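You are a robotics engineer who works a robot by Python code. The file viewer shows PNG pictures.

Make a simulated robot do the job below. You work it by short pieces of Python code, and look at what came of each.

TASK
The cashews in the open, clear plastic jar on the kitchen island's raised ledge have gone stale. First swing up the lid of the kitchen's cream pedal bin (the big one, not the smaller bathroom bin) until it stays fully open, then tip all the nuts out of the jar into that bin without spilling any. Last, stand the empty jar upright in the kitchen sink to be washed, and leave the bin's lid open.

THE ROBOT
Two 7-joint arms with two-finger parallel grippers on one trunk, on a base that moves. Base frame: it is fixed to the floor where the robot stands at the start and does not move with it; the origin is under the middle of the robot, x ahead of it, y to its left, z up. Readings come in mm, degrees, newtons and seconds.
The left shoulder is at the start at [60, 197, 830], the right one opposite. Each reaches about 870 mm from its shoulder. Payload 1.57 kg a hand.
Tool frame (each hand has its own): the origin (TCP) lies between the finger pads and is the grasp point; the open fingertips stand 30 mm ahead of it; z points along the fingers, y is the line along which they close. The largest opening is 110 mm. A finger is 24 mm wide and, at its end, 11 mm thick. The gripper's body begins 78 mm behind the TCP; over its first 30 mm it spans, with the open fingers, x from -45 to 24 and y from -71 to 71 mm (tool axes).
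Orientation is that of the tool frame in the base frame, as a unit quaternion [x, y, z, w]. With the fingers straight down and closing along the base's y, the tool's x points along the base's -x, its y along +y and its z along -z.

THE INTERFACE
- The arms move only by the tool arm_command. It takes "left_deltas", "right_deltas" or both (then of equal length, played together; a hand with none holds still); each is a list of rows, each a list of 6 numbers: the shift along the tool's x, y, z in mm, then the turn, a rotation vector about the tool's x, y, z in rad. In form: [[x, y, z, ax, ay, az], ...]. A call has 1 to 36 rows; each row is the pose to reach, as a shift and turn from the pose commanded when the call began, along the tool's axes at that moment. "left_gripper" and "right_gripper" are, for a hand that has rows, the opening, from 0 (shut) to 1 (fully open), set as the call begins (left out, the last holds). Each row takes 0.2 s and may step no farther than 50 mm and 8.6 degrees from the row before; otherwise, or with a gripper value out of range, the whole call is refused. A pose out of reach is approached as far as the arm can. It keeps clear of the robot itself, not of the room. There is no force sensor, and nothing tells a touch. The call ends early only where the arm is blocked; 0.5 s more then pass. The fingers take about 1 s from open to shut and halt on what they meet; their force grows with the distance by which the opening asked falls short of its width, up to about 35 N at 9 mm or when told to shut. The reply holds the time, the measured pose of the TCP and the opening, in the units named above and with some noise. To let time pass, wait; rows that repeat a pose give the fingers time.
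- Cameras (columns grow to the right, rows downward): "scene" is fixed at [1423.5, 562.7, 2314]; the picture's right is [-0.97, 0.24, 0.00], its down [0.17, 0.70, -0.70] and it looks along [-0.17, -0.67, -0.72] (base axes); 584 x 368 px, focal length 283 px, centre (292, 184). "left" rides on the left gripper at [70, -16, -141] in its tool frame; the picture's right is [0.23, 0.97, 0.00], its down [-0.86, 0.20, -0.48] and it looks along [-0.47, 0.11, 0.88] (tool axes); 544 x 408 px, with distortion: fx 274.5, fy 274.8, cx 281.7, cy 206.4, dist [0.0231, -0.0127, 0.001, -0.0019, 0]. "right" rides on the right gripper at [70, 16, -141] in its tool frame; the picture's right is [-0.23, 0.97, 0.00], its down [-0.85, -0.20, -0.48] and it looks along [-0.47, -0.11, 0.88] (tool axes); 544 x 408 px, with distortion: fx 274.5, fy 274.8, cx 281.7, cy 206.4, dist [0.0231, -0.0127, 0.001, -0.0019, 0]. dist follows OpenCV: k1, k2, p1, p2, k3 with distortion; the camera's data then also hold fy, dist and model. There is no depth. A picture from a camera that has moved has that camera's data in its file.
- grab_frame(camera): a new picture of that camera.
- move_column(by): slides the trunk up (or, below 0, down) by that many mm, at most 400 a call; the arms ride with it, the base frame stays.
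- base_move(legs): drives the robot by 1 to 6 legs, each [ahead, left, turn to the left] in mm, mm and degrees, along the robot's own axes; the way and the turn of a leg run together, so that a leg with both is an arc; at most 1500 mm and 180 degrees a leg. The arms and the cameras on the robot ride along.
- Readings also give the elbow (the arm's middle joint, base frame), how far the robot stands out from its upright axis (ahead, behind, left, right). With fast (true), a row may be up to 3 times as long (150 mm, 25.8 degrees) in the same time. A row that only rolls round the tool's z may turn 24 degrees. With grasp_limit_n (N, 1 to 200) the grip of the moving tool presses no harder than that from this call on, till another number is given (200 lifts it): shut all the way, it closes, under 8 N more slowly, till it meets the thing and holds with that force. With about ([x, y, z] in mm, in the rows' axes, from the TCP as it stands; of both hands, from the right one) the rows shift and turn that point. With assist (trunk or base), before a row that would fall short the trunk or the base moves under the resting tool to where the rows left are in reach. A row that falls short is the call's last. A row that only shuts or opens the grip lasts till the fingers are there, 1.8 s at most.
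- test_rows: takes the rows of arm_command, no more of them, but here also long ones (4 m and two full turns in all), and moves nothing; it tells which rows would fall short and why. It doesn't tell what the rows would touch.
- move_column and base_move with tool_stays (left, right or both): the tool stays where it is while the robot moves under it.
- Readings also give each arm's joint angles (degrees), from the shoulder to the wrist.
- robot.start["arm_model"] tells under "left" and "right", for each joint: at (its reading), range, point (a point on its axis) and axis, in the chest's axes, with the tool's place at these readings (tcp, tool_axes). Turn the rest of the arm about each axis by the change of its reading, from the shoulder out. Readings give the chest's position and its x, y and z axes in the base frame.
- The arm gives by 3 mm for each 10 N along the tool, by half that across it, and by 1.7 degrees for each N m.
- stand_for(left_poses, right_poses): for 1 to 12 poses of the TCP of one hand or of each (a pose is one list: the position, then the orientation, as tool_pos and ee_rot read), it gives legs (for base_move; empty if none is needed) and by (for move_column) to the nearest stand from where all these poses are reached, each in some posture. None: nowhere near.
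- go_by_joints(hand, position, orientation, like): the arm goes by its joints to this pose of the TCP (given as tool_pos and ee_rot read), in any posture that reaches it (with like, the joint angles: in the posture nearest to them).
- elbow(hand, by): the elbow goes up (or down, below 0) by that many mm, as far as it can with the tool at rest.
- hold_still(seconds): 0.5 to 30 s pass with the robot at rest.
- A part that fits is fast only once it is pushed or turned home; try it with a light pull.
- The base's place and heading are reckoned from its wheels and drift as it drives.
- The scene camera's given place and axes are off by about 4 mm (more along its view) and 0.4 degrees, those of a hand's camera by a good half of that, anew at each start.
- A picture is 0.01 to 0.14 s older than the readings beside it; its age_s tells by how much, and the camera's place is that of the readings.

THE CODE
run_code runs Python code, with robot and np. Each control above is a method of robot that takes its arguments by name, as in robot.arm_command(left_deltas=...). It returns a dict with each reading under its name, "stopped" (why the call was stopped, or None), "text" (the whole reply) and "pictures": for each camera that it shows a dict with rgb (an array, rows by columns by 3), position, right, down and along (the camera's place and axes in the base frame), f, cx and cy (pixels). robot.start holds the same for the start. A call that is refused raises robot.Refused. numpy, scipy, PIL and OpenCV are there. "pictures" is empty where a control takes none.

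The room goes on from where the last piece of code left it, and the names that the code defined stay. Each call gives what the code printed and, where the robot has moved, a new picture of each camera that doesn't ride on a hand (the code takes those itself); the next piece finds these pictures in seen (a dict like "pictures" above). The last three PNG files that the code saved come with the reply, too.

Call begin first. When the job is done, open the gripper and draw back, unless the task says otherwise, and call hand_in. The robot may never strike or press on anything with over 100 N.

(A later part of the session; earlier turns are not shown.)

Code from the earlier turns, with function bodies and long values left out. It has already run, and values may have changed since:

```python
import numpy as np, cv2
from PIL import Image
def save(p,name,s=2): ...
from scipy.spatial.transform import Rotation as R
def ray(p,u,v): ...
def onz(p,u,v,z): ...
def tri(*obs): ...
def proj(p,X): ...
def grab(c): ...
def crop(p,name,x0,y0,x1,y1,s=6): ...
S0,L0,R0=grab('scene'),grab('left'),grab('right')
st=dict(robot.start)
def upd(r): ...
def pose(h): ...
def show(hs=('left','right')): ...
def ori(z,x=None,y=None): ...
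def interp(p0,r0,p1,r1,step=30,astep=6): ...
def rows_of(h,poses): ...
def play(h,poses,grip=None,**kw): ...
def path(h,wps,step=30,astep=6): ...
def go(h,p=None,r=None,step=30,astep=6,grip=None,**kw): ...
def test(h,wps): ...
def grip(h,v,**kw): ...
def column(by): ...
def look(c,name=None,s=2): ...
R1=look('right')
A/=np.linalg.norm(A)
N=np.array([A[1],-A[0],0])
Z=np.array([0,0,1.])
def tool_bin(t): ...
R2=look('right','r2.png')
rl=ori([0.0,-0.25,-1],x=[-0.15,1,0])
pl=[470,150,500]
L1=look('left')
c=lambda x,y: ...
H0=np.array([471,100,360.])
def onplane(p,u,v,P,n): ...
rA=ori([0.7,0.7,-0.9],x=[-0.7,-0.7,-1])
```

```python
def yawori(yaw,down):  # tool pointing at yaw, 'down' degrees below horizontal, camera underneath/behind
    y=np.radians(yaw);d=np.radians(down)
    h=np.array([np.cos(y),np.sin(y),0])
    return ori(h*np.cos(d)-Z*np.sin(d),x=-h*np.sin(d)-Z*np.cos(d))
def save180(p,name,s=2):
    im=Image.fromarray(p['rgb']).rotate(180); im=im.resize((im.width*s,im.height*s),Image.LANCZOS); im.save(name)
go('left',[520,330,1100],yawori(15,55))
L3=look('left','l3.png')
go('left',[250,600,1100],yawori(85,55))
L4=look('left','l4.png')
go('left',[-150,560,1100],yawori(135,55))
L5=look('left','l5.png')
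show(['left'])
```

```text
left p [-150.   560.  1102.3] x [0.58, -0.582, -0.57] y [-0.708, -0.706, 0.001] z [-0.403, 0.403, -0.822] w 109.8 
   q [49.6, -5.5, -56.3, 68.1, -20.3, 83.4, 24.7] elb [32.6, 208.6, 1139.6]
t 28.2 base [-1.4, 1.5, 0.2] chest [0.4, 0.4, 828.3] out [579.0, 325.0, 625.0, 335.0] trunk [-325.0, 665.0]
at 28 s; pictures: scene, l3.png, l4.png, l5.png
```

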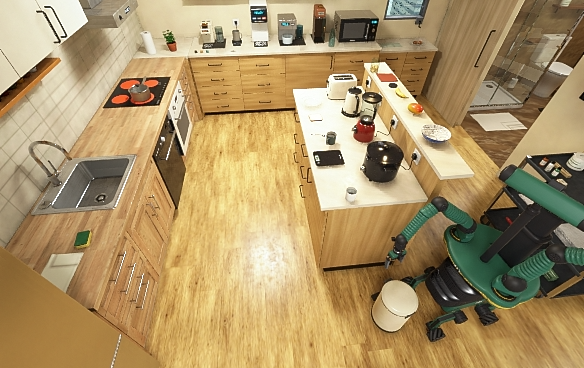

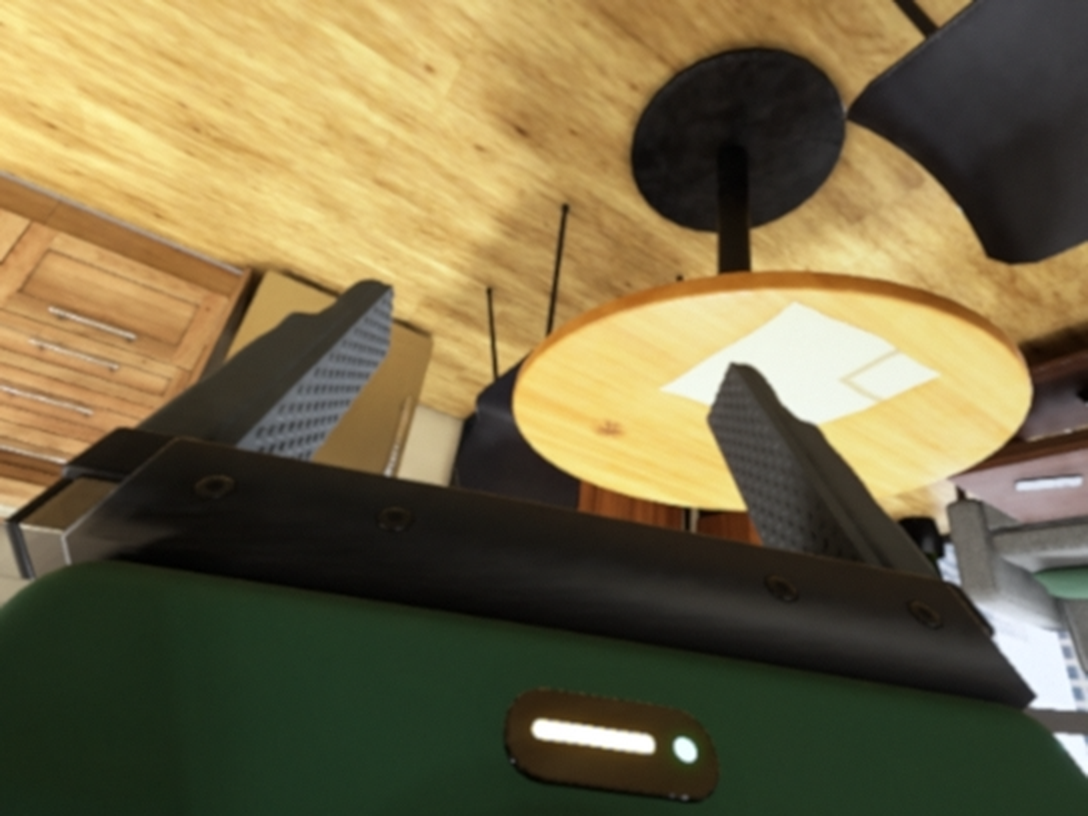

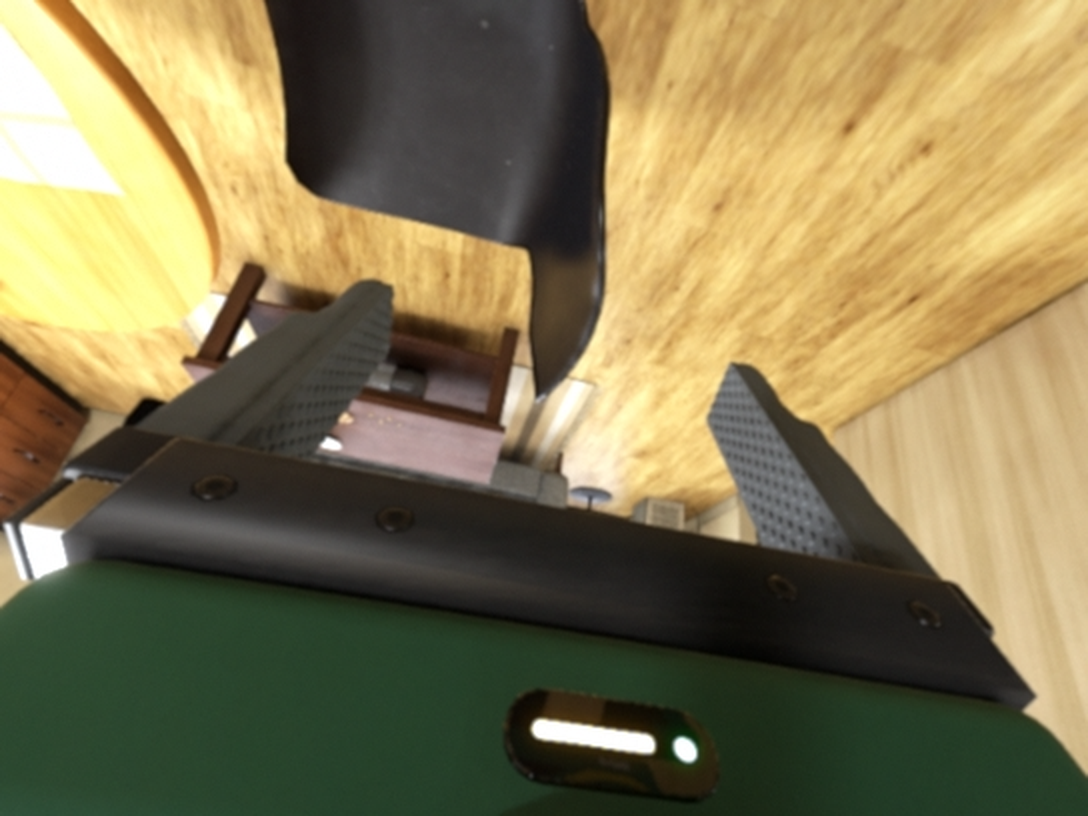

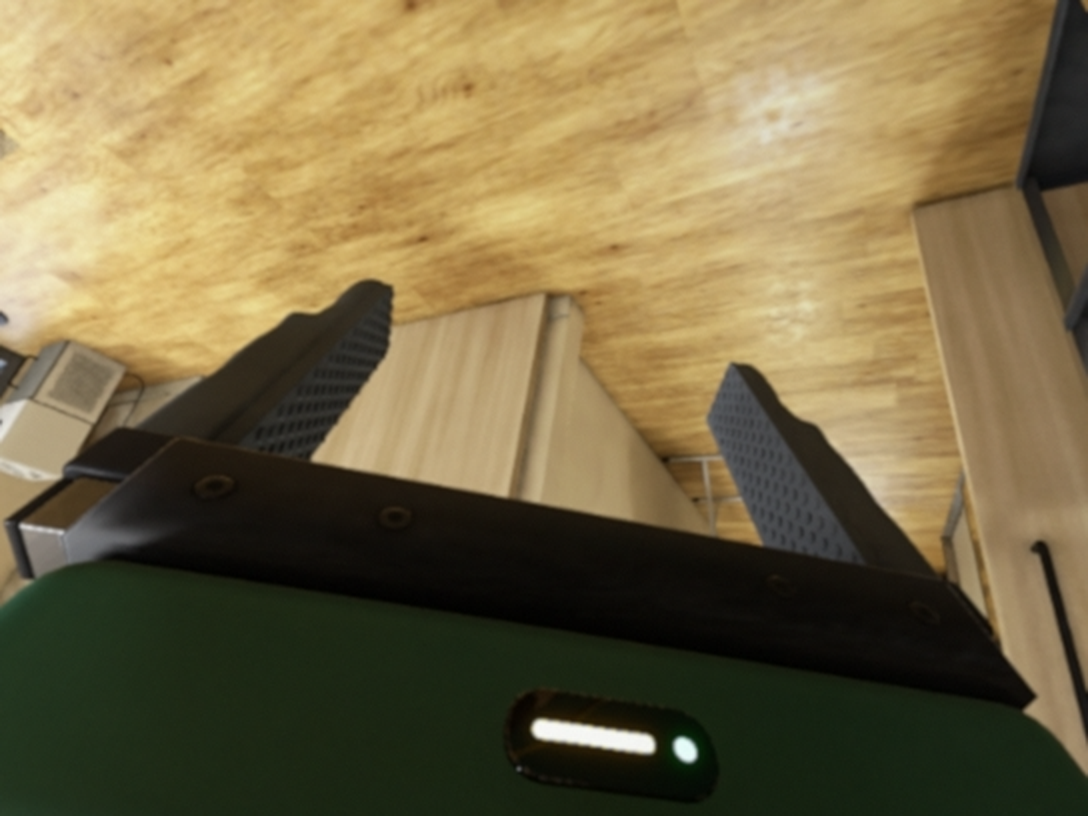

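```python
test('left',[([-330,520,1150],yawori(200,60))])
go('left',[-330,520,1150],yawori(200,60))
L6=look('left','l6.png')
show(['left'])
def floormap(pics,name,x0=-2000,x1=3000,y0=-3600,y1=1800,res=5,z=0,rot=0):
    xs=np.arange(x0,x1,res);ys=np.arange(y1,y0,-res)
    X,Y=np.meshgrid(xs,ys);P=np.stack([X.ravel(),Y.ravel(),np.full(X.size,z)],1).astype(float)
    if rot: P=R.from_euler('z',rot,degrees=True).apply(P)
    out=np.zeros((X.size,3),np.uint8)
    for p in pics:
        Q=P-np.array(p['position']);d=Q@p['along'];ok=d>1
        d=np.where(ok,d,1);x=Q@p['right']/d;y=Q@p['down']/d
        if 'dist' in p:
            k1,k2,p1,p2,_=p['dist'];r2=x*x+y*y;ok&=r2<2;f=1+k1*r2+k2*r2*r2
            x,y=x*f+2*p1*x*y+p2*(r2+2*x*x),y*f+p1*(r2+2*y*y)+2*p2*x*y
        u=x*p['f']+p['cx'];v=y*p.get('fy',p['f'])+p['cy'];h,w=p['rgb'].shape[:2]
        ok&=(u>=0)&(u<w-1)&(v>=0)&(v<(h-1 if 'dist' not in p else 210))
        out[ok]=p['rgb'][v[ok].round().astype(int),u[ok].round().astype(int)]
    im=out.reshape(X.shape+(3,)).copy()
    for gx in range(int(np.ceil(x0/500))*500,x1,500):
        u=int((gx-x0)/res);cv2.line(im,(u,0),(u,im.shape[0]),(0,90,255),1);cv2.putText(im,str(gx),(u+2,12),0,0.45,(255,0,0),1)
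    for gy in range(int(np.ceil(y0/500))*500,y1,500):
        v=int((y1-gy)/res);cv2.line(im,(0,v),(im.shape[1],v),(0,90,255),1);cv2.putText(im,str(gy),(2,v-2),0,0.45,(255,0,0),1)
    Image.fromarray(im).save(name)
floormap([L3,L4,L5,L6,S0],'map.png')
```

```text
left hand would fall short: row 1 (row 1: the arm is stretched; short by 82.0 mm and 28.0 degrees; the last pose is in reach with the trunk moved by 200.0 mm; with assist the robot looks for a place from which the rows are in reach)
left p [-250.8  534.9 1128.3] x [0.839, -0.114, -0.533] y [-0.143, -0.99, -0.013] z [-0.526, 0.087, -0.846] w 109.8 
   q [112.9, 32.6, -55.8, 10.8, 20.7, 114.0, 30.3] elb [-37.3, 359.2, 1081.0]
t 30.0 base [-1.5, 1.5, 0.2] chest [0.6, 0.8, 828.1] out [579.0, 325.0, 606.0, 334.0] trunk [-325.0, 665.0]
at 30 s; pictures: scene, l6.png, map.png
```

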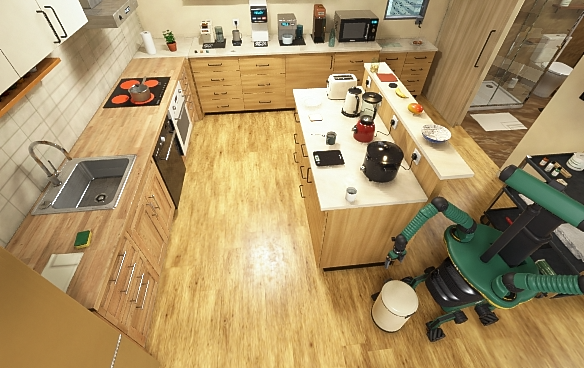

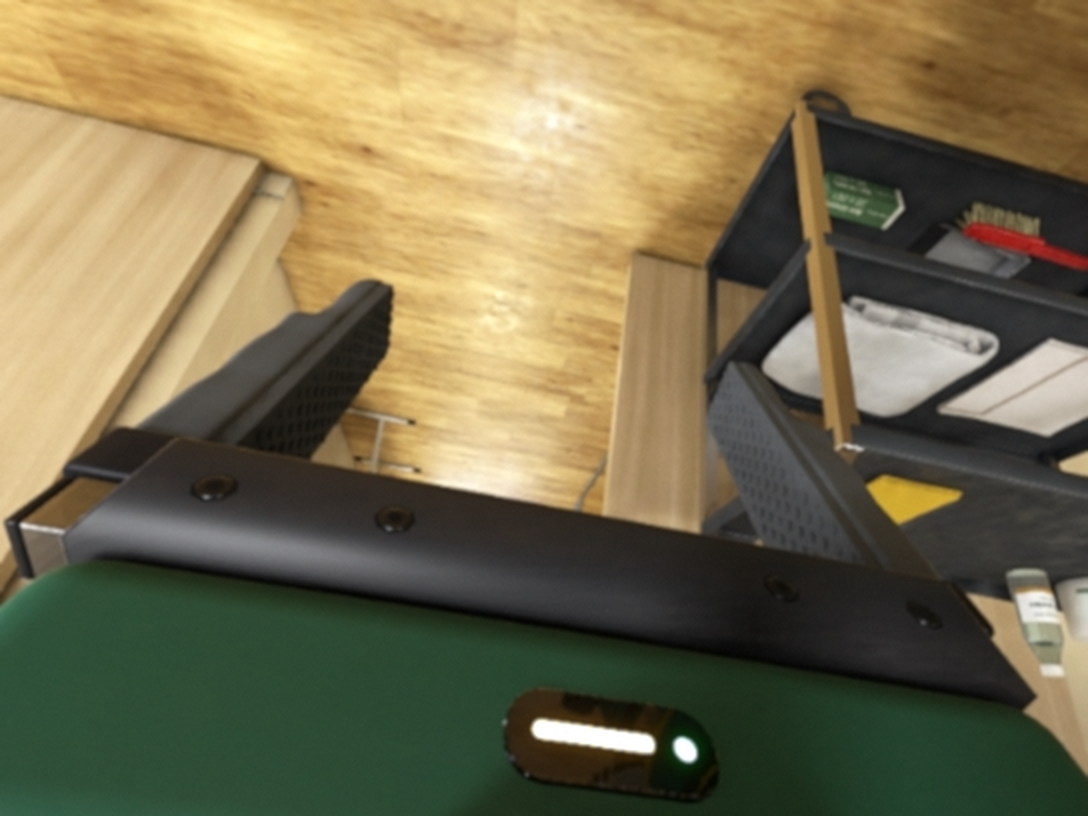

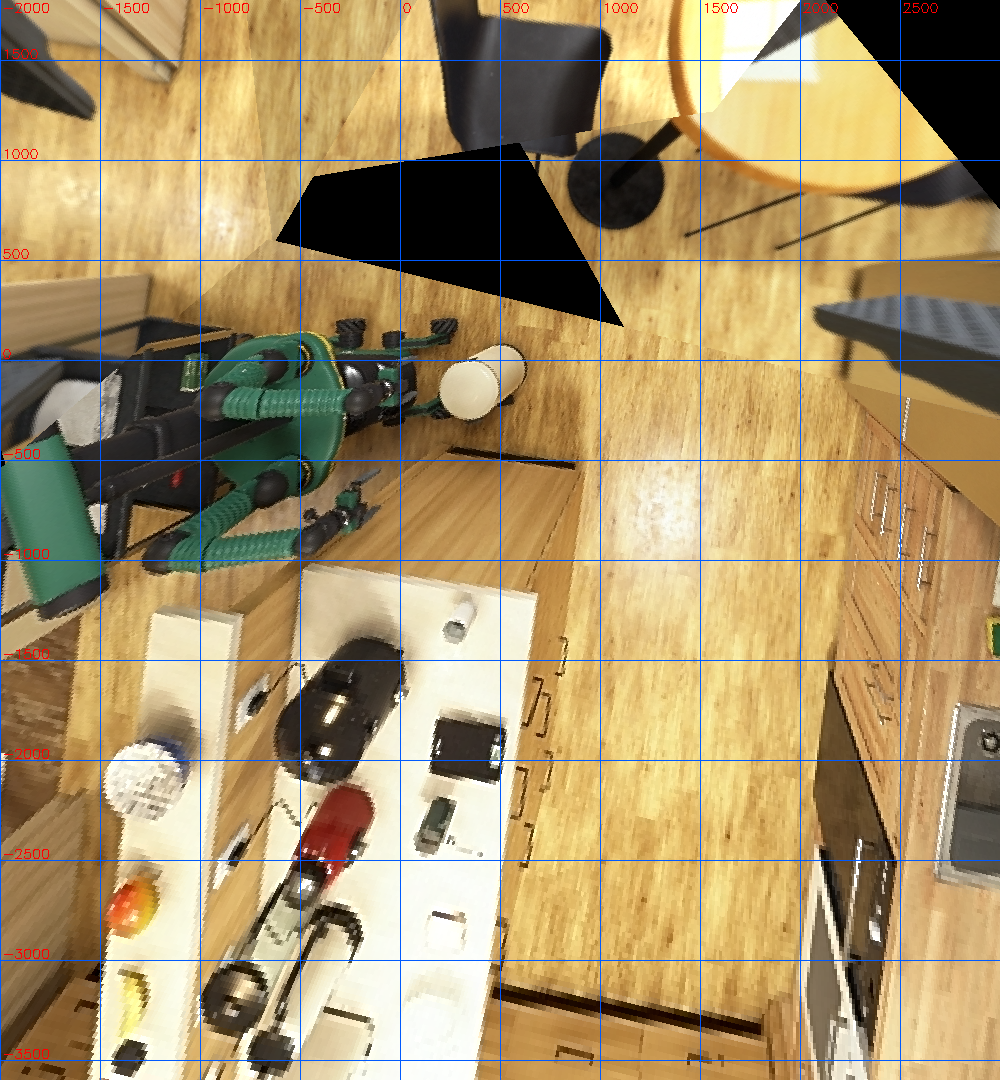

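```python
print('cart wheel',onz(L6,825/2,100/2,30))
print('cart near post bottom',tri((L6,803/2,108/2),(S0,1640/3,893/3)))
for z in (800,850,900,950):
    print(z,'top near',onz(L6,850/2,447/2,z),'top far(scene)',onz(S0,1583/3,468/3,z))
for z in (100,130,160):
    print(z,'low near',onz(L6,803/2,108/2,z),onz(L6,1088/2,185/2,z),'low far',onz(S0,430+277/5,100+565/5,z))
go('left',[-100,560,1100],yawori(135,55))
go('left',[250,560,1080],yawori(70,65))
go('left',[430,330,950],yawori(0,90))
show()
```

```text
cart wheel [-751.9  113.6   30. ]
cart near post bottom (array([-745.1,  164.4,   82.4]), [1.7736864876708804, 1.7736864876706329])
800 top near [-812.   126.8  800. ] top far(scene) [-884.9 -703.3  800. ]
850 top near [-726.8  175.9  850. ] top far(scene) [-808.6 -661.5  850. ]
900 top near [-641.7  225.1  900. ] top far(scene) [-732.4 -619.7  900. ]
950 top near [-556.6  274.3  950. ] top far(scene) [-656.1 -577.9  950. ]
100 low near [-734.3  171.9  100. ] [-812.5 -449.9  100. ] low far [-851.7 -668.2  100. ]
130 low near [-717.5  181.5  130. ] [-793.7 -423.4  130. ] low far [-820.8 -651.6  130. ]
160 low near [-700.8  191.2  160. ] [-774.8 -396.9  160. ] low far [-790.  -634.9  160. ]
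left p [429.  328.6 947.1] x [-1.0, 0.002, 0.004] y [0.002, 1.0, 0.002] z [-0.004, 0.002, -1.0] w 109.8 
   q [7.1, 9.4, -15.0, 76.1, 2.2, 94.8, -21.9] elb [142.9, 217.3, 1129.5]
right p [ 506.5 -189.   559.2] x [0.15, -0.984, -0.094] y [-0.988, -0.151, 0.004] z [-0.018, 0.092, -0.996] w 109.9 
   q [21.2, 46.1, 25.4, 101.1, -20.7, 38.7, -84.8] elb [297.3, -271.5, 1022.7]
t 38.2 base [-1.4, 1.5, 0.2] chest [1.0, 1.6, 828.4] out [579.0, 324.0, 400.0, 335.0] trunk [-325.0, 665.0]
at 38 s; pictures: scene
```

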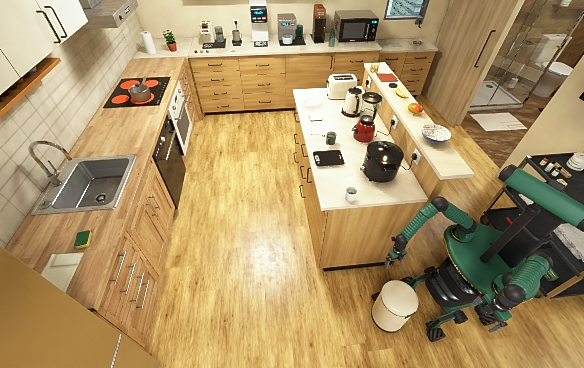

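```python
go('right',[505,-190,720],tool_bin(10))
upd(robot.base_move(legs=[[0,130,0]]))
column(-150)
show()
H=np.array([472,98,350.]); G=np.array([509.6,-154,351.])
def lidpt(P,th): return H+R.from_rotvec(-A*np.radians(th)).apply(P-H)
print(lidpt(G,45),lidpt(G,90))
t0=35
def lidpose(th,t0=t0,d=20):
    r=tool_bin(t0-th); return lidpt(G,th)-r.as_matrix()[:,2]*d, r
pre=(lidpose(0)[0]-lidpose(0)[1].as_matrix()[:,2]*70,lidpose(0)[1])
test('right',[pre]+[lidpose(t) for t in range(0,111,10)])
```

```text
left p [428.1 459.4 799.3] x [-1.0, 0.002, 0.004] y [0.002, 1.0, 0.002] z [-0.004, 0.002, -1.0] w 109.8 
   q [7.6, 9.4, -14.4, 75.9, 2.1, 95.0, -21.6] elb [142.5, 347.9, 982.4]
right p [503.3 -58.4 570.1] x [0.152, -0.974, -0.167] y [-0.988, -0.154, -0.002] z [-0.024, 0.165, -0.986] w 109.9 
   q [31.1, 29.8, 35.8, 96.2, -8.4, 60.3, -93.5] elb [222.7, -141.5, 934.2]
t 44.1 base [-2.2, 132.9, -0.2] chest [2.1, 132.0, 679.9] out [577.0, 326.0, 400.0, 334.0] trunk [-175.0, 815.0]
[498.1 -79.6 530.9] [470.5  98.8 604.8]
right hand would fall short: row 12, 13 (row 12: the arm would meet the robot's body; short by 33.0 mm and 7.0 degrees; no clear posture reaches the last pose from here; it does with the base 0.0 mm ahead and 200.0 to the left; with assist the robot looks for a place from which the rows are in reach)
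at 44 s; pictures: scene
```

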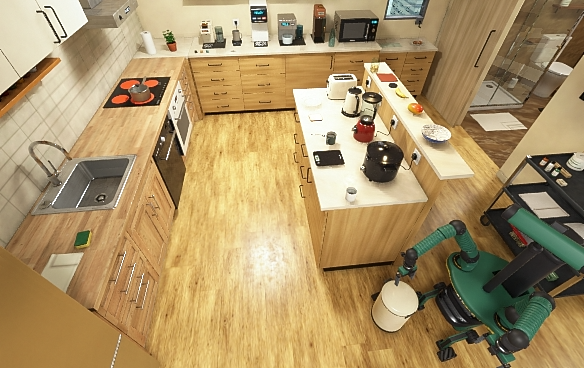

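```python
def ok(h,wps):
    r=robot.test_rows(**{h+'_deltas':rows_of(h,wps)})
    good='every row is in reach' in r['text']
    if not good: print(r['text'])
    return good
def sgo(h,p=None,r=None,**kw):
    p0,r0=pose(h)
    if ok(h,[(p0 if p is None else p,r0 if r is None else r)]): return go(h,p,r,**kw)
    raise RuntimeError('not reachable')
sgo('left',[300,660,960],yawori(50,80))
t0=45
def lidpose(th,d=20):
    r=tool_bin(t0-th); return lidpt(G,th)-r.as_matrix()[:,2]*d, r
pre=(lidpose(0)[0]-lidpose(0)[1].as_matrix()[:,2]*60,lidpose(0)[1])
test('right',[([515,-200,520],tool_bin(25)),pre]+[lidpose(t) for t in range(0,111,10)])
show()
```

```text
left hand would fall short: row 1 (row 1: joint 6 at its end (1 is at the shoulder); short by 49.0 mm and 8.0 degrees; the last pose is in reach with the trunk moved by 100.0 mm; with assist the robot looks for a place from which the rows are in reach)
Traceback (most recent call last):
  File "code14", line 11, in <module>
    sgo('left',[300,660,960],yawori(50,80))
    ~~~^^^^^^^^^^^^^^^^^^^^^^^^^^^^^^^^^^^^
  File "code14", line 10, in sgo
    raise RuntimeError('not reachable')
RuntimeError: not reachable
at 44 s; pictures: scene
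```

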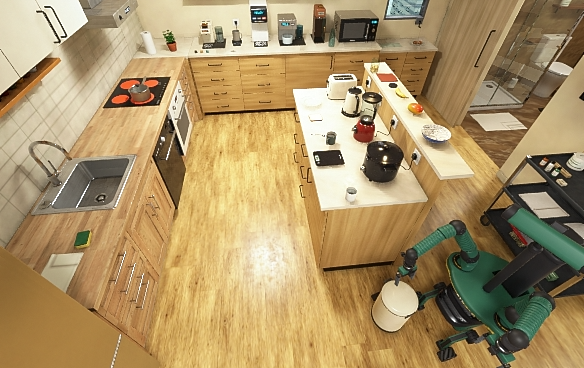

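```python
sgo('left',[280,740,980],yawori(62,55))
t0=45
def lidpose(th,d=20):
    r=tool_bin(t0-th); return lidpt(G,th)-r.as_matrix()[:,2]*d, r
pre=(lidpose(0)[0]-lidpose(0)[1].as_matrix()[:,2]*60,lidpose(0)[1])
test('right',[([515,-200,520],tool_bin(25)),pre]+[lidpose(t) for t in range(0,111,10)])
show()
```

```text
right hand would fall short: row 13, 14 (row 13: the arm would meet the robot's body; short by 12.0 mm and 2.0 degrees; no clear posture reaches the last pose from here; it does with the base 141.0 mm ahead and 141.0 to the left; with assist the robot looks for a place from which the rows are in reach)
left p [282.1 740.9 978.2] x [-0.389, -0.721, -0.573] y [-0.88, 0.474, -0.0] z [0.272, 0.504, -0.819] w 109.8 
   q [35.9, 11.2, -37.2, 47.4, 11.8, 88.4, -5.2] elb [121.0, 399.2, 980.1]
right p [503.2 -58.  569.7] x [0.152, -0.974, -0.167] y [-0.988, -0.154, -0.002] z [-0.024, 0.165, -0.986] w 109.9 
   q [31.0, 29.9, 35.8, 96.2, -8.5, 60.2, -93.5] elb [225.1, -139.6, 935.4]
t 47.2 base [-2.2, 132.9, -0.2] chest [1.8, 132.4, 679.9] out [577.0, 326.0, 665.0, 333.0] trunk [-175.0, 815.0]
at 47 s; pictures: scene
```

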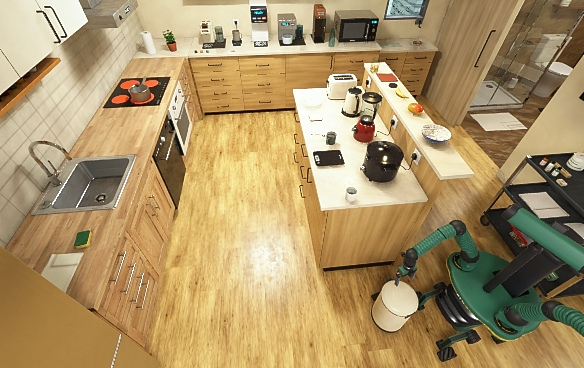

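```python
def lidpose(th,d=20):
    r=tool_bin(max(t0-th,-35)); return lidpt(G,th)-r.as_matrix()[:,2]*d, r
test('right',[([515,-200,520],tool_bin(25)),pre]+[lidpose(t) for t in range(0,111,10)])
go('right',[515,-200,520],tool_bin(25))
show(['right'])
R3=look('right','r3.png')
if st['right_elbow'][1]>-290:
    go('right',*pre,step=20,astep=4)
    show(['right'])
    R4=look('right','r4.png')
```

```text
every row is in reach
right p [ 513.9 -201.9  521.5] x [0.139, -0.895, -0.424] y [-0.988, -0.153, 0.001] z [-0.065, 0.419, -0.906] w 109.9 
   q [47.6, 49.6, 34.5, 77.2, -4.1, 72.0, -117.8] elb [248.5, -240.4, 859.5]
t 48.9 base [-2.2, 132.9, -0.2] chest [1.9, 131.6, 679.9] out [592.0, 326.0, 663.0, 491.0] trunk [-175.0, 815.0]
right p [ 517.7 -208.   406.2] x [0.109, -0.7, -0.706] y [-0.988, -0.154, 0.0] z [-0.109, 0.697, -0.709] w 109.9 
   q [48.1, 77.5, 34.8, 54.1, -0.4, 82.8, -128.3] elb [280.8, -285.0, 718.9]
t 50.7 base [-2.2, 132.9, -0.2] chest [1.8, 131.7, 679.9] out [600.0, 326.0, 663.0, 569.0] trunk [-175.0, 815.0]
at 51 s; pictures: scene, r3.png, r4.png
```

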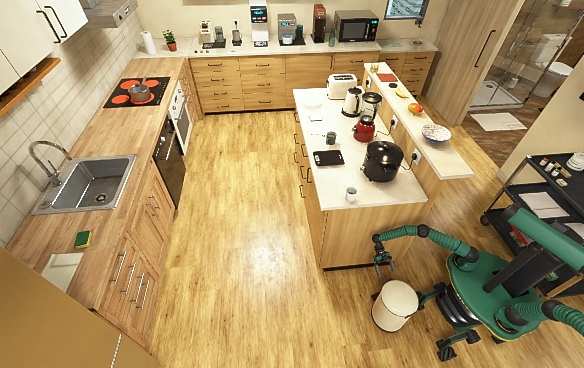

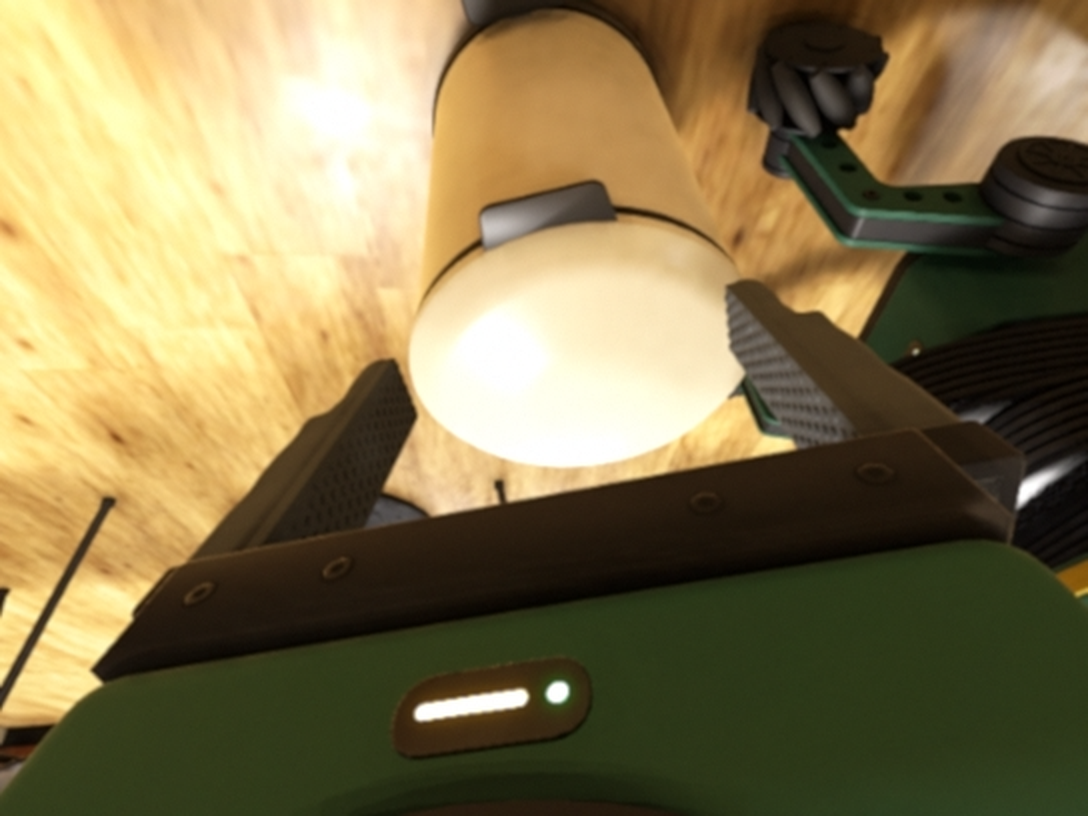

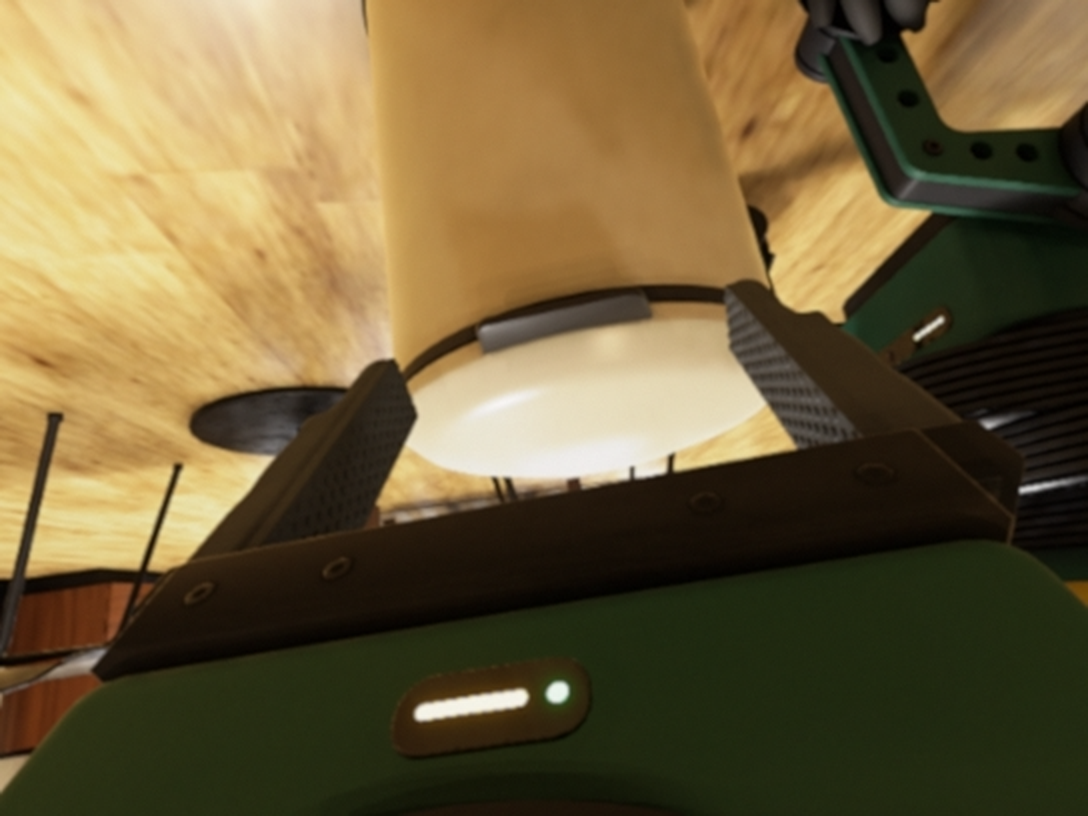

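```python
a=tri((R3,617/2-.25,220/2-.25),(R4,652/2-.25,318/2-.25));b=tri((R3,484/2-.25,250/2-.25),(R4,484/2-.25,354/2-.25))
print(a,b,(a[0]+b[0])/2)
print(proj(R4,[[469.3,-143.6,351],[545.3,-132.5,351],[477.7,-167,353],[541.7,-158,353]])*2)
crop(R4,'c1.png',220,125,350,200,8)
```

```text
(array([ 469.9, -145.1,  354.3]), [1.0274639498802938, 1.0274639498804683]) (array([ 545.2, -135.2,  354.7]), [0.7251404166445862, 0.7251404166448449]) [ 507.6 -140.2  354.5]
[[653.1 311.5]
 [484.8 348.3]
 [642.1 291.3]
 [485.  325.8]]
at 51 s; pictures: c1.png
```

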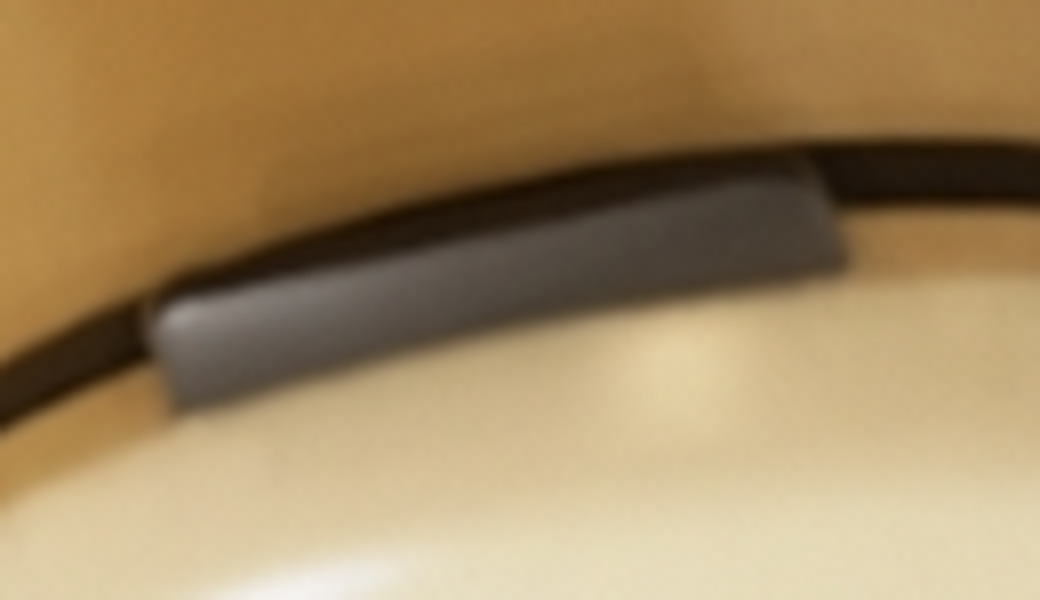

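```python
G=np.array([510.3,-157.5,352.]);H=np.array([472,97,351.])
go('right',*lidpose(0),step=12)
R5=look('right','r5.png')
grip('right',0.0,grasp_limit_n=12)
show(['right'])
R6=look('right','r6.png')
```

```text
right p [ 514.4 -170.8  368. ] x [0.109, -0.695, -0.711] y [-0.988, -0.154, -0.002] z [-0.108, 0.703, -0.703] w 75.3 
   q [47.2, 79.4, 34.9, 60.5, -0.4, 74.5, -128.6] elb [284.9, -280.7, 709.2]
t 54.9 base [-2.1, 132.9, -0.2] chest [2.0, 131.8, 679.9] out [595.0, 326.0, 663.0, 534.0] trunk [-175.0, 815.0]
at 55 s; pictures: scene, r5.png, r6.png
```

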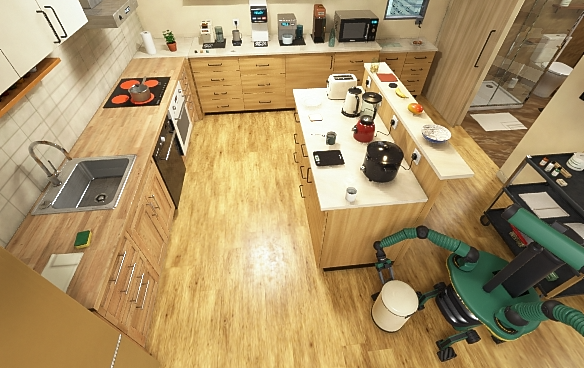

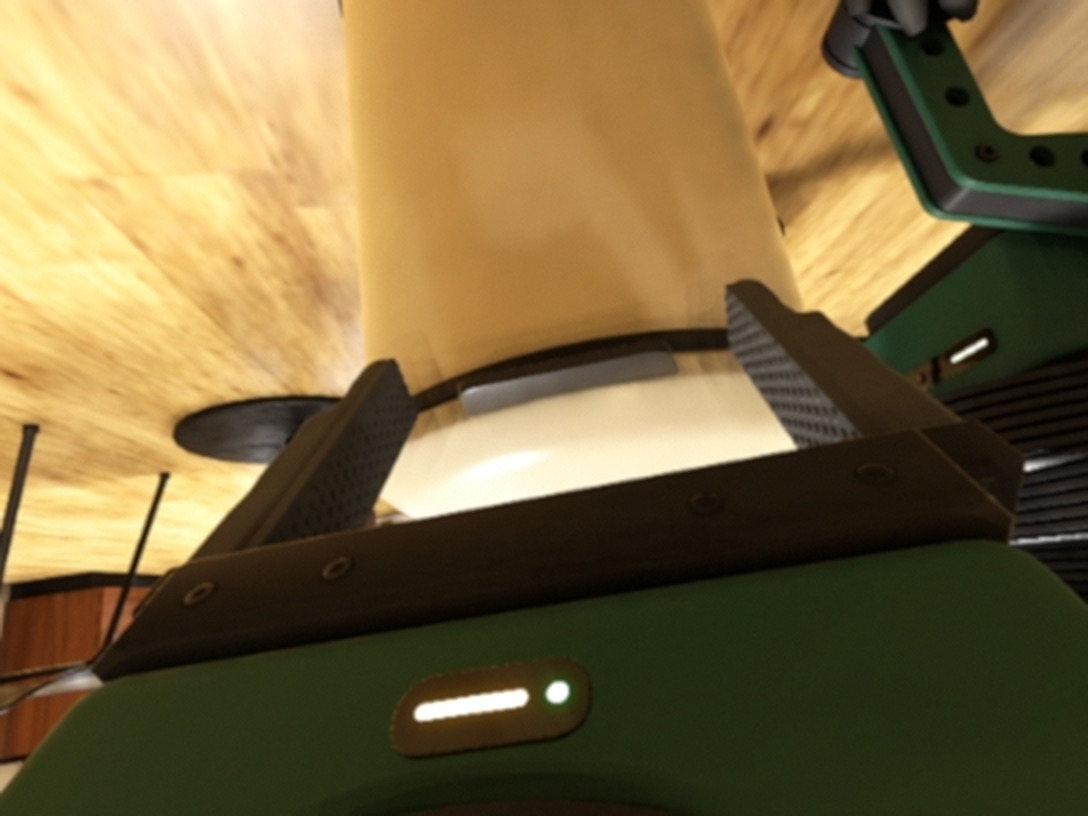

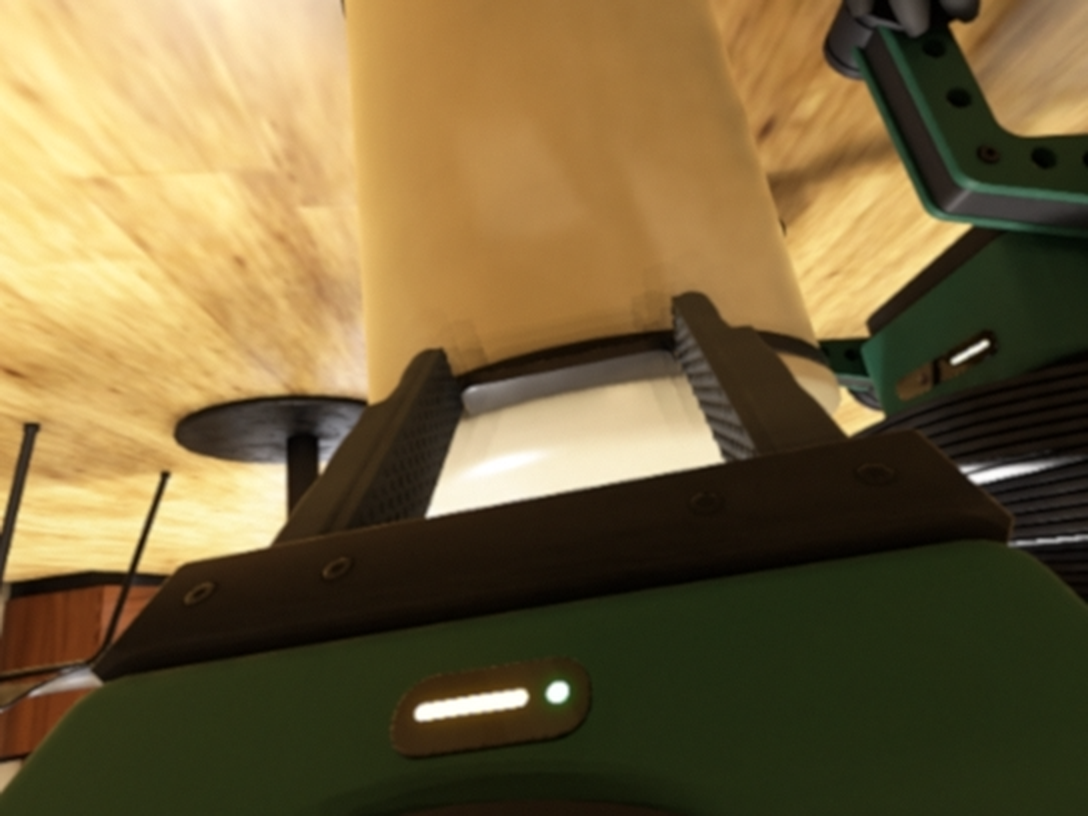

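```python
play('right',[lidpose(t) for t in np.arange(2,15,2)])
R7=look('right','r7.png'); show(['right'])
if st['right_gripper_width']>70:
    play('right',[lidpose(t) for t in np.arange(16,41,3)])
    R8=look('right','r8.png'); show(['right'])
    crop(grab('scene'),'c1.png',340,200,500,360,6)
```

```text
right p [ 510.4 -160.1  430.2] x [0.132, -0.847, -0.515] y [-0.988, -0.154, -0.0] z [-0.079, 0.509, -0.857] w 54.9 
   q [46.2, 59.6, 33.9, 81.0, -3.2, 61.9, -119.8] elb [270.8, -256.3, 812.7]
t 57.5 base [-2.2, 132.9, -0.2] chest [1.9, 131.9, 679.9] out [580.0, 326.0, 663.0, 474.0] trunk [-175.0, 815.0]
at 58 s; pictures: scene, r7.png
```

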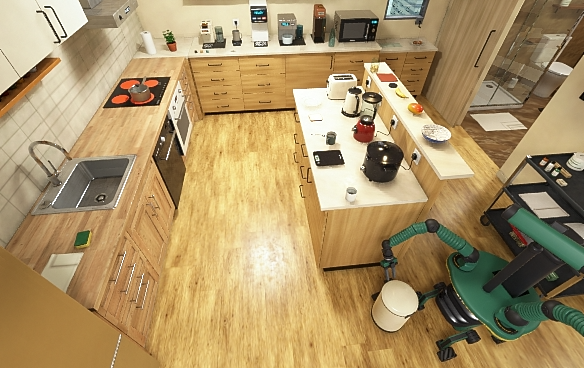

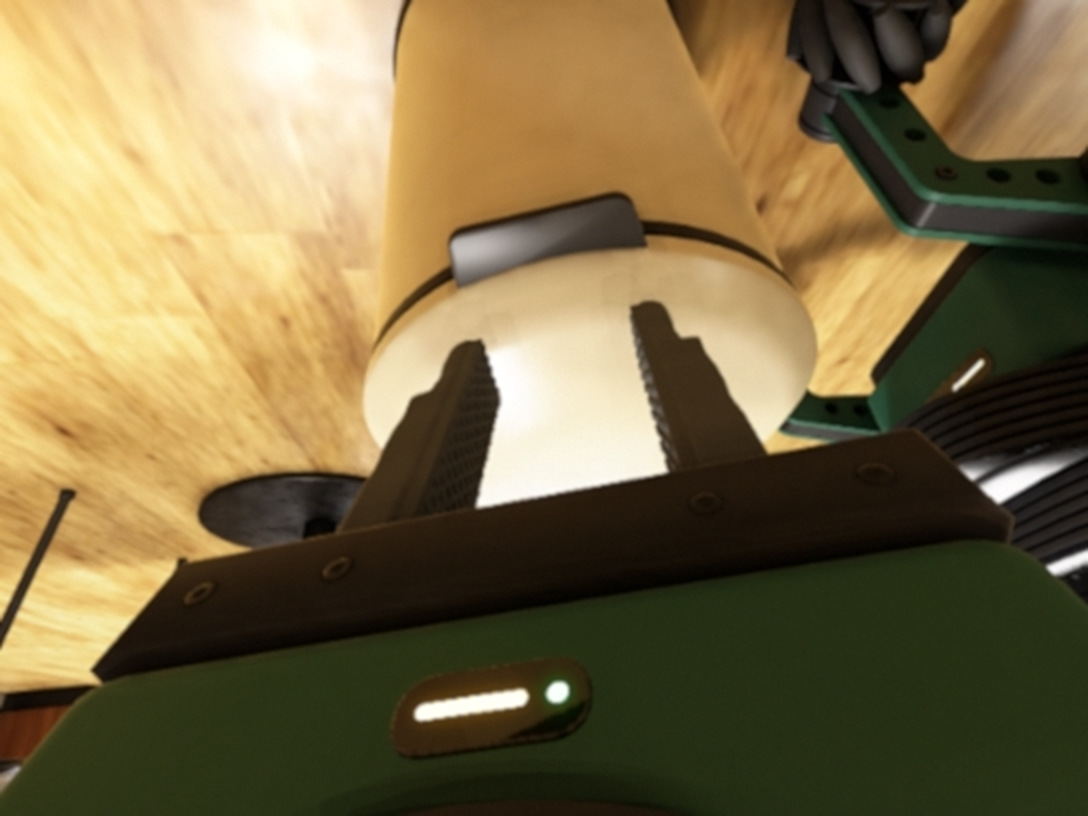

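```python
tabpts=[[469.9,-145.1,354],[545.2,-135.2,354],[477.7,-167,354],[541.7,-158,354]]
print(proj(R7,tabpts)*2); print(proj(R6,tabpts)*2)
def camtool(h):
    if h=='right': pos=[70,16,-141]
    else: pos=[70,-16,-141]
    return np.array(pos,float)
p6=np.array([514.4,-170.8,368.]);r6=tool_bin(45)
pts=[p6+r6.apply([x,y,z]) for y in(-37.6,37.6) for x,z in((12,30),(-12,30),(12,0),(-12,0))]
print(proj(R6,pts)*2)
print([r6.inv().apply(np.array(t)-p6) for t in tabpts])
im=cv2.resize(R6['rgb'],None,fx=6,fy=6,interpolation=cv2.INTER_CUBIC)
im=(255*(im/255.)**0.6).astype(np.uint8)
for u,v in proj(R6,pts): cv2.circle(im,(int(u*6+2.5),int(v*6+2.5)),4,(255,0,0),-1)
for u,v in proj(R6,tabpts): cv2.circle(im,(int(u*6+2.5),int(v*6+2.5)),4,(0,0,255),-1)
Image.fromarray(im[800:1650,1050:2450]).save('c1.png')
```

```text
[[643.5 248.9]
 [454.2 290.1]
 [626.6 203.2]
 [450.3 244.3]]
[[679.6 373.7]
 [467.5 415.9]
 [668.5 352. ]
 [465.9 393.7]]
[[440.1 358.8]
 [462.6 419.7]
 [419.5 400.4]
 [446.8 468.1]
 [663.7 309.7]
 [673.6 376.2]
 [681.4 344.9]
 [691.7 419.8]]
[array([-12.9,  40. ,  32.7]), array([-11.6, -35.9,  31.4]), array([ 3.3, 35.7, 16.5]), array([  3.9, -28.9,  15.9])]
at 58 s; pictures: c1.png
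```

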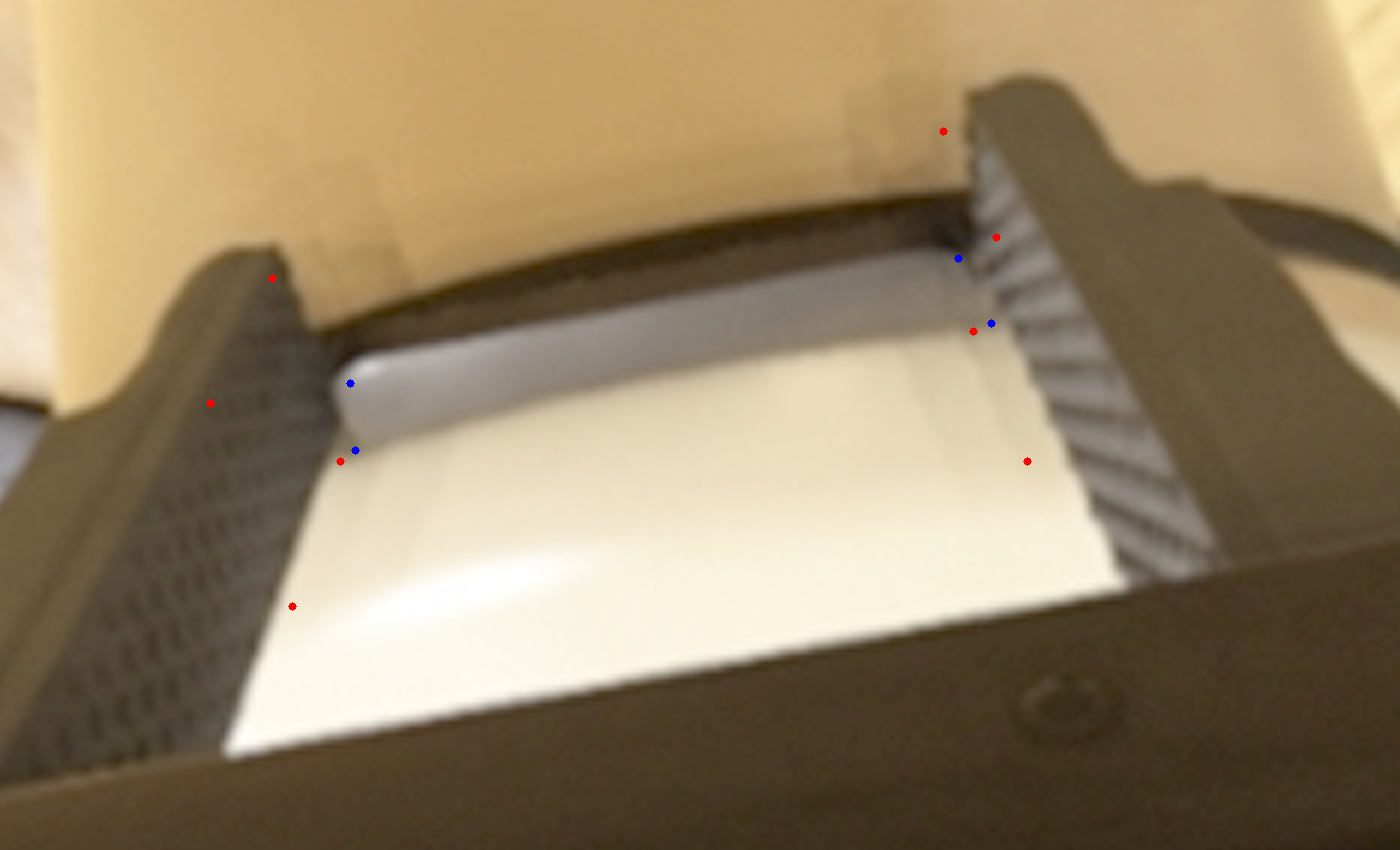

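```python
E=np.array([511.0,-164.0,350.])
def hook(th,gap=0,back=0,s=14.5):
    phi=min(46+th,70); t=phi-th
    r=tool_bin(t); ins=s/np.sin(np.radians(phi))-back
    return lidpt(E,th)-r.apply([-12-gap,0,30-ins]), r
hp=hook(0,gap=5,back=36)
print(hp[0],hook(0,gap=4,back=-3)[0])
wps=[([517,-205,425],tool_bin(38)),hp,hook(0,gap=4,back=-3)]
if ok('right',wps+[hook(t) for t in range(0,111,10)]):
    play('right',path('right',wps[:2],step=15,astep=3),grip=0.3,grasp_limit_n=200)
    show(['right'])
    R8=look('right','r8.png')
```

```text
[ 517.9 -208.3  369.6] [ 513.5 -179.8  343.2]
right p [ 516.2 -211.   370.2] x [0.106, -0.689, -0.717] y [-0.989, -0.151, -0.001] z [-0.108, 0.709, -0.697] w 32.8 
   q [47.2, 83.3, 34.3, 49.4, -0.9, 82.7, -130.3] elb [285.6, -283.3, 687.8]
t 62.6 base [-2.1, 132.9, -0.2] chest [1.9, 131.6, 679.9] out [597.0, 326.0, 663.0, 574.0] trunk [-175.0, 815.0]
at 63 s; pictures: scene, r8.png
```

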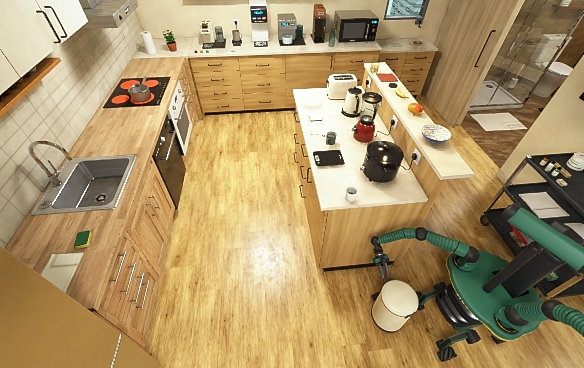

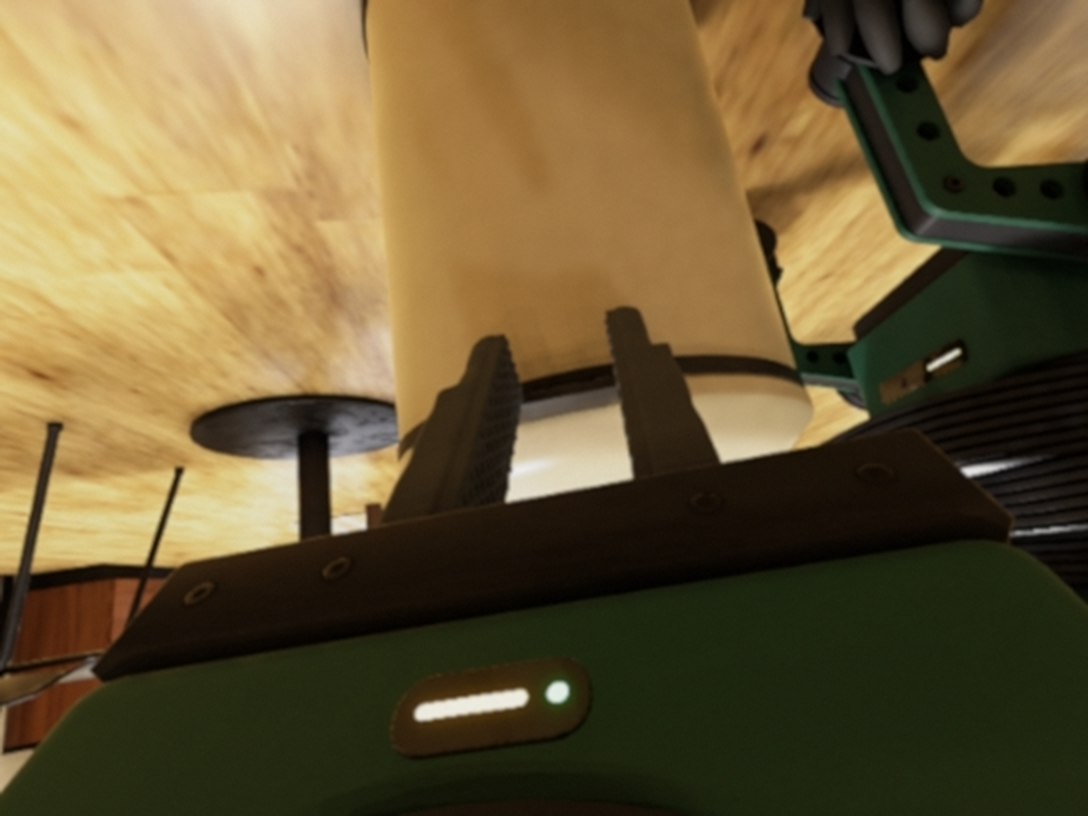

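```python
go('right',*hook(0,gap=4,back=-3),step=10)
R9=look('right','r9.png'); show(['right'])
play('right',[hook(t) for t in np.arange(0,16,1.5)])
R10=look('right','r10.png'); show(['right'])
crop(grab('scene'),'c1.png',340,200,500,360,6)
```

```text
right p [ 513.7 -177.7  342.5] x [0.103, -0.69, -0.716] y [-0.989, -0.149, 0.001] z [-0.108, 0.708, -0.698] w 32.8 
   q [46.3, 84.0, 34.2, 55.1, -0.9, 75.9, -129.8] elb [289.2, -276.5, 682.1]
t 64.2 base [-2.2, 132.9, -0.2] chest [2.0, 131.7, 679.9] out [596.0, 326.0, 663.0, 542.0] trunk [-175.0, 815.0]
right p [ 513.2 -174.6  418.7] x [0.109, -0.683, -0.722] y [-0.987, -0.158, 0.0] z [-0.114, 0.713, -0.691] w 32.8 
   q [49.0, 73.3, 36.6, 64.0, 1.0, 77.7, -126.6] elb [274.2, -281.3, 741.7]
t 66.7 base [-2.2, 132.9, -0.2] chest [2.0, 131.7, 679.8] out [595.0, 326.0, 663.0, 538.0] trunk [-175.0, 815.0]
at 67 s; pictures: scene, r9.png, r10.png, c1.png
```

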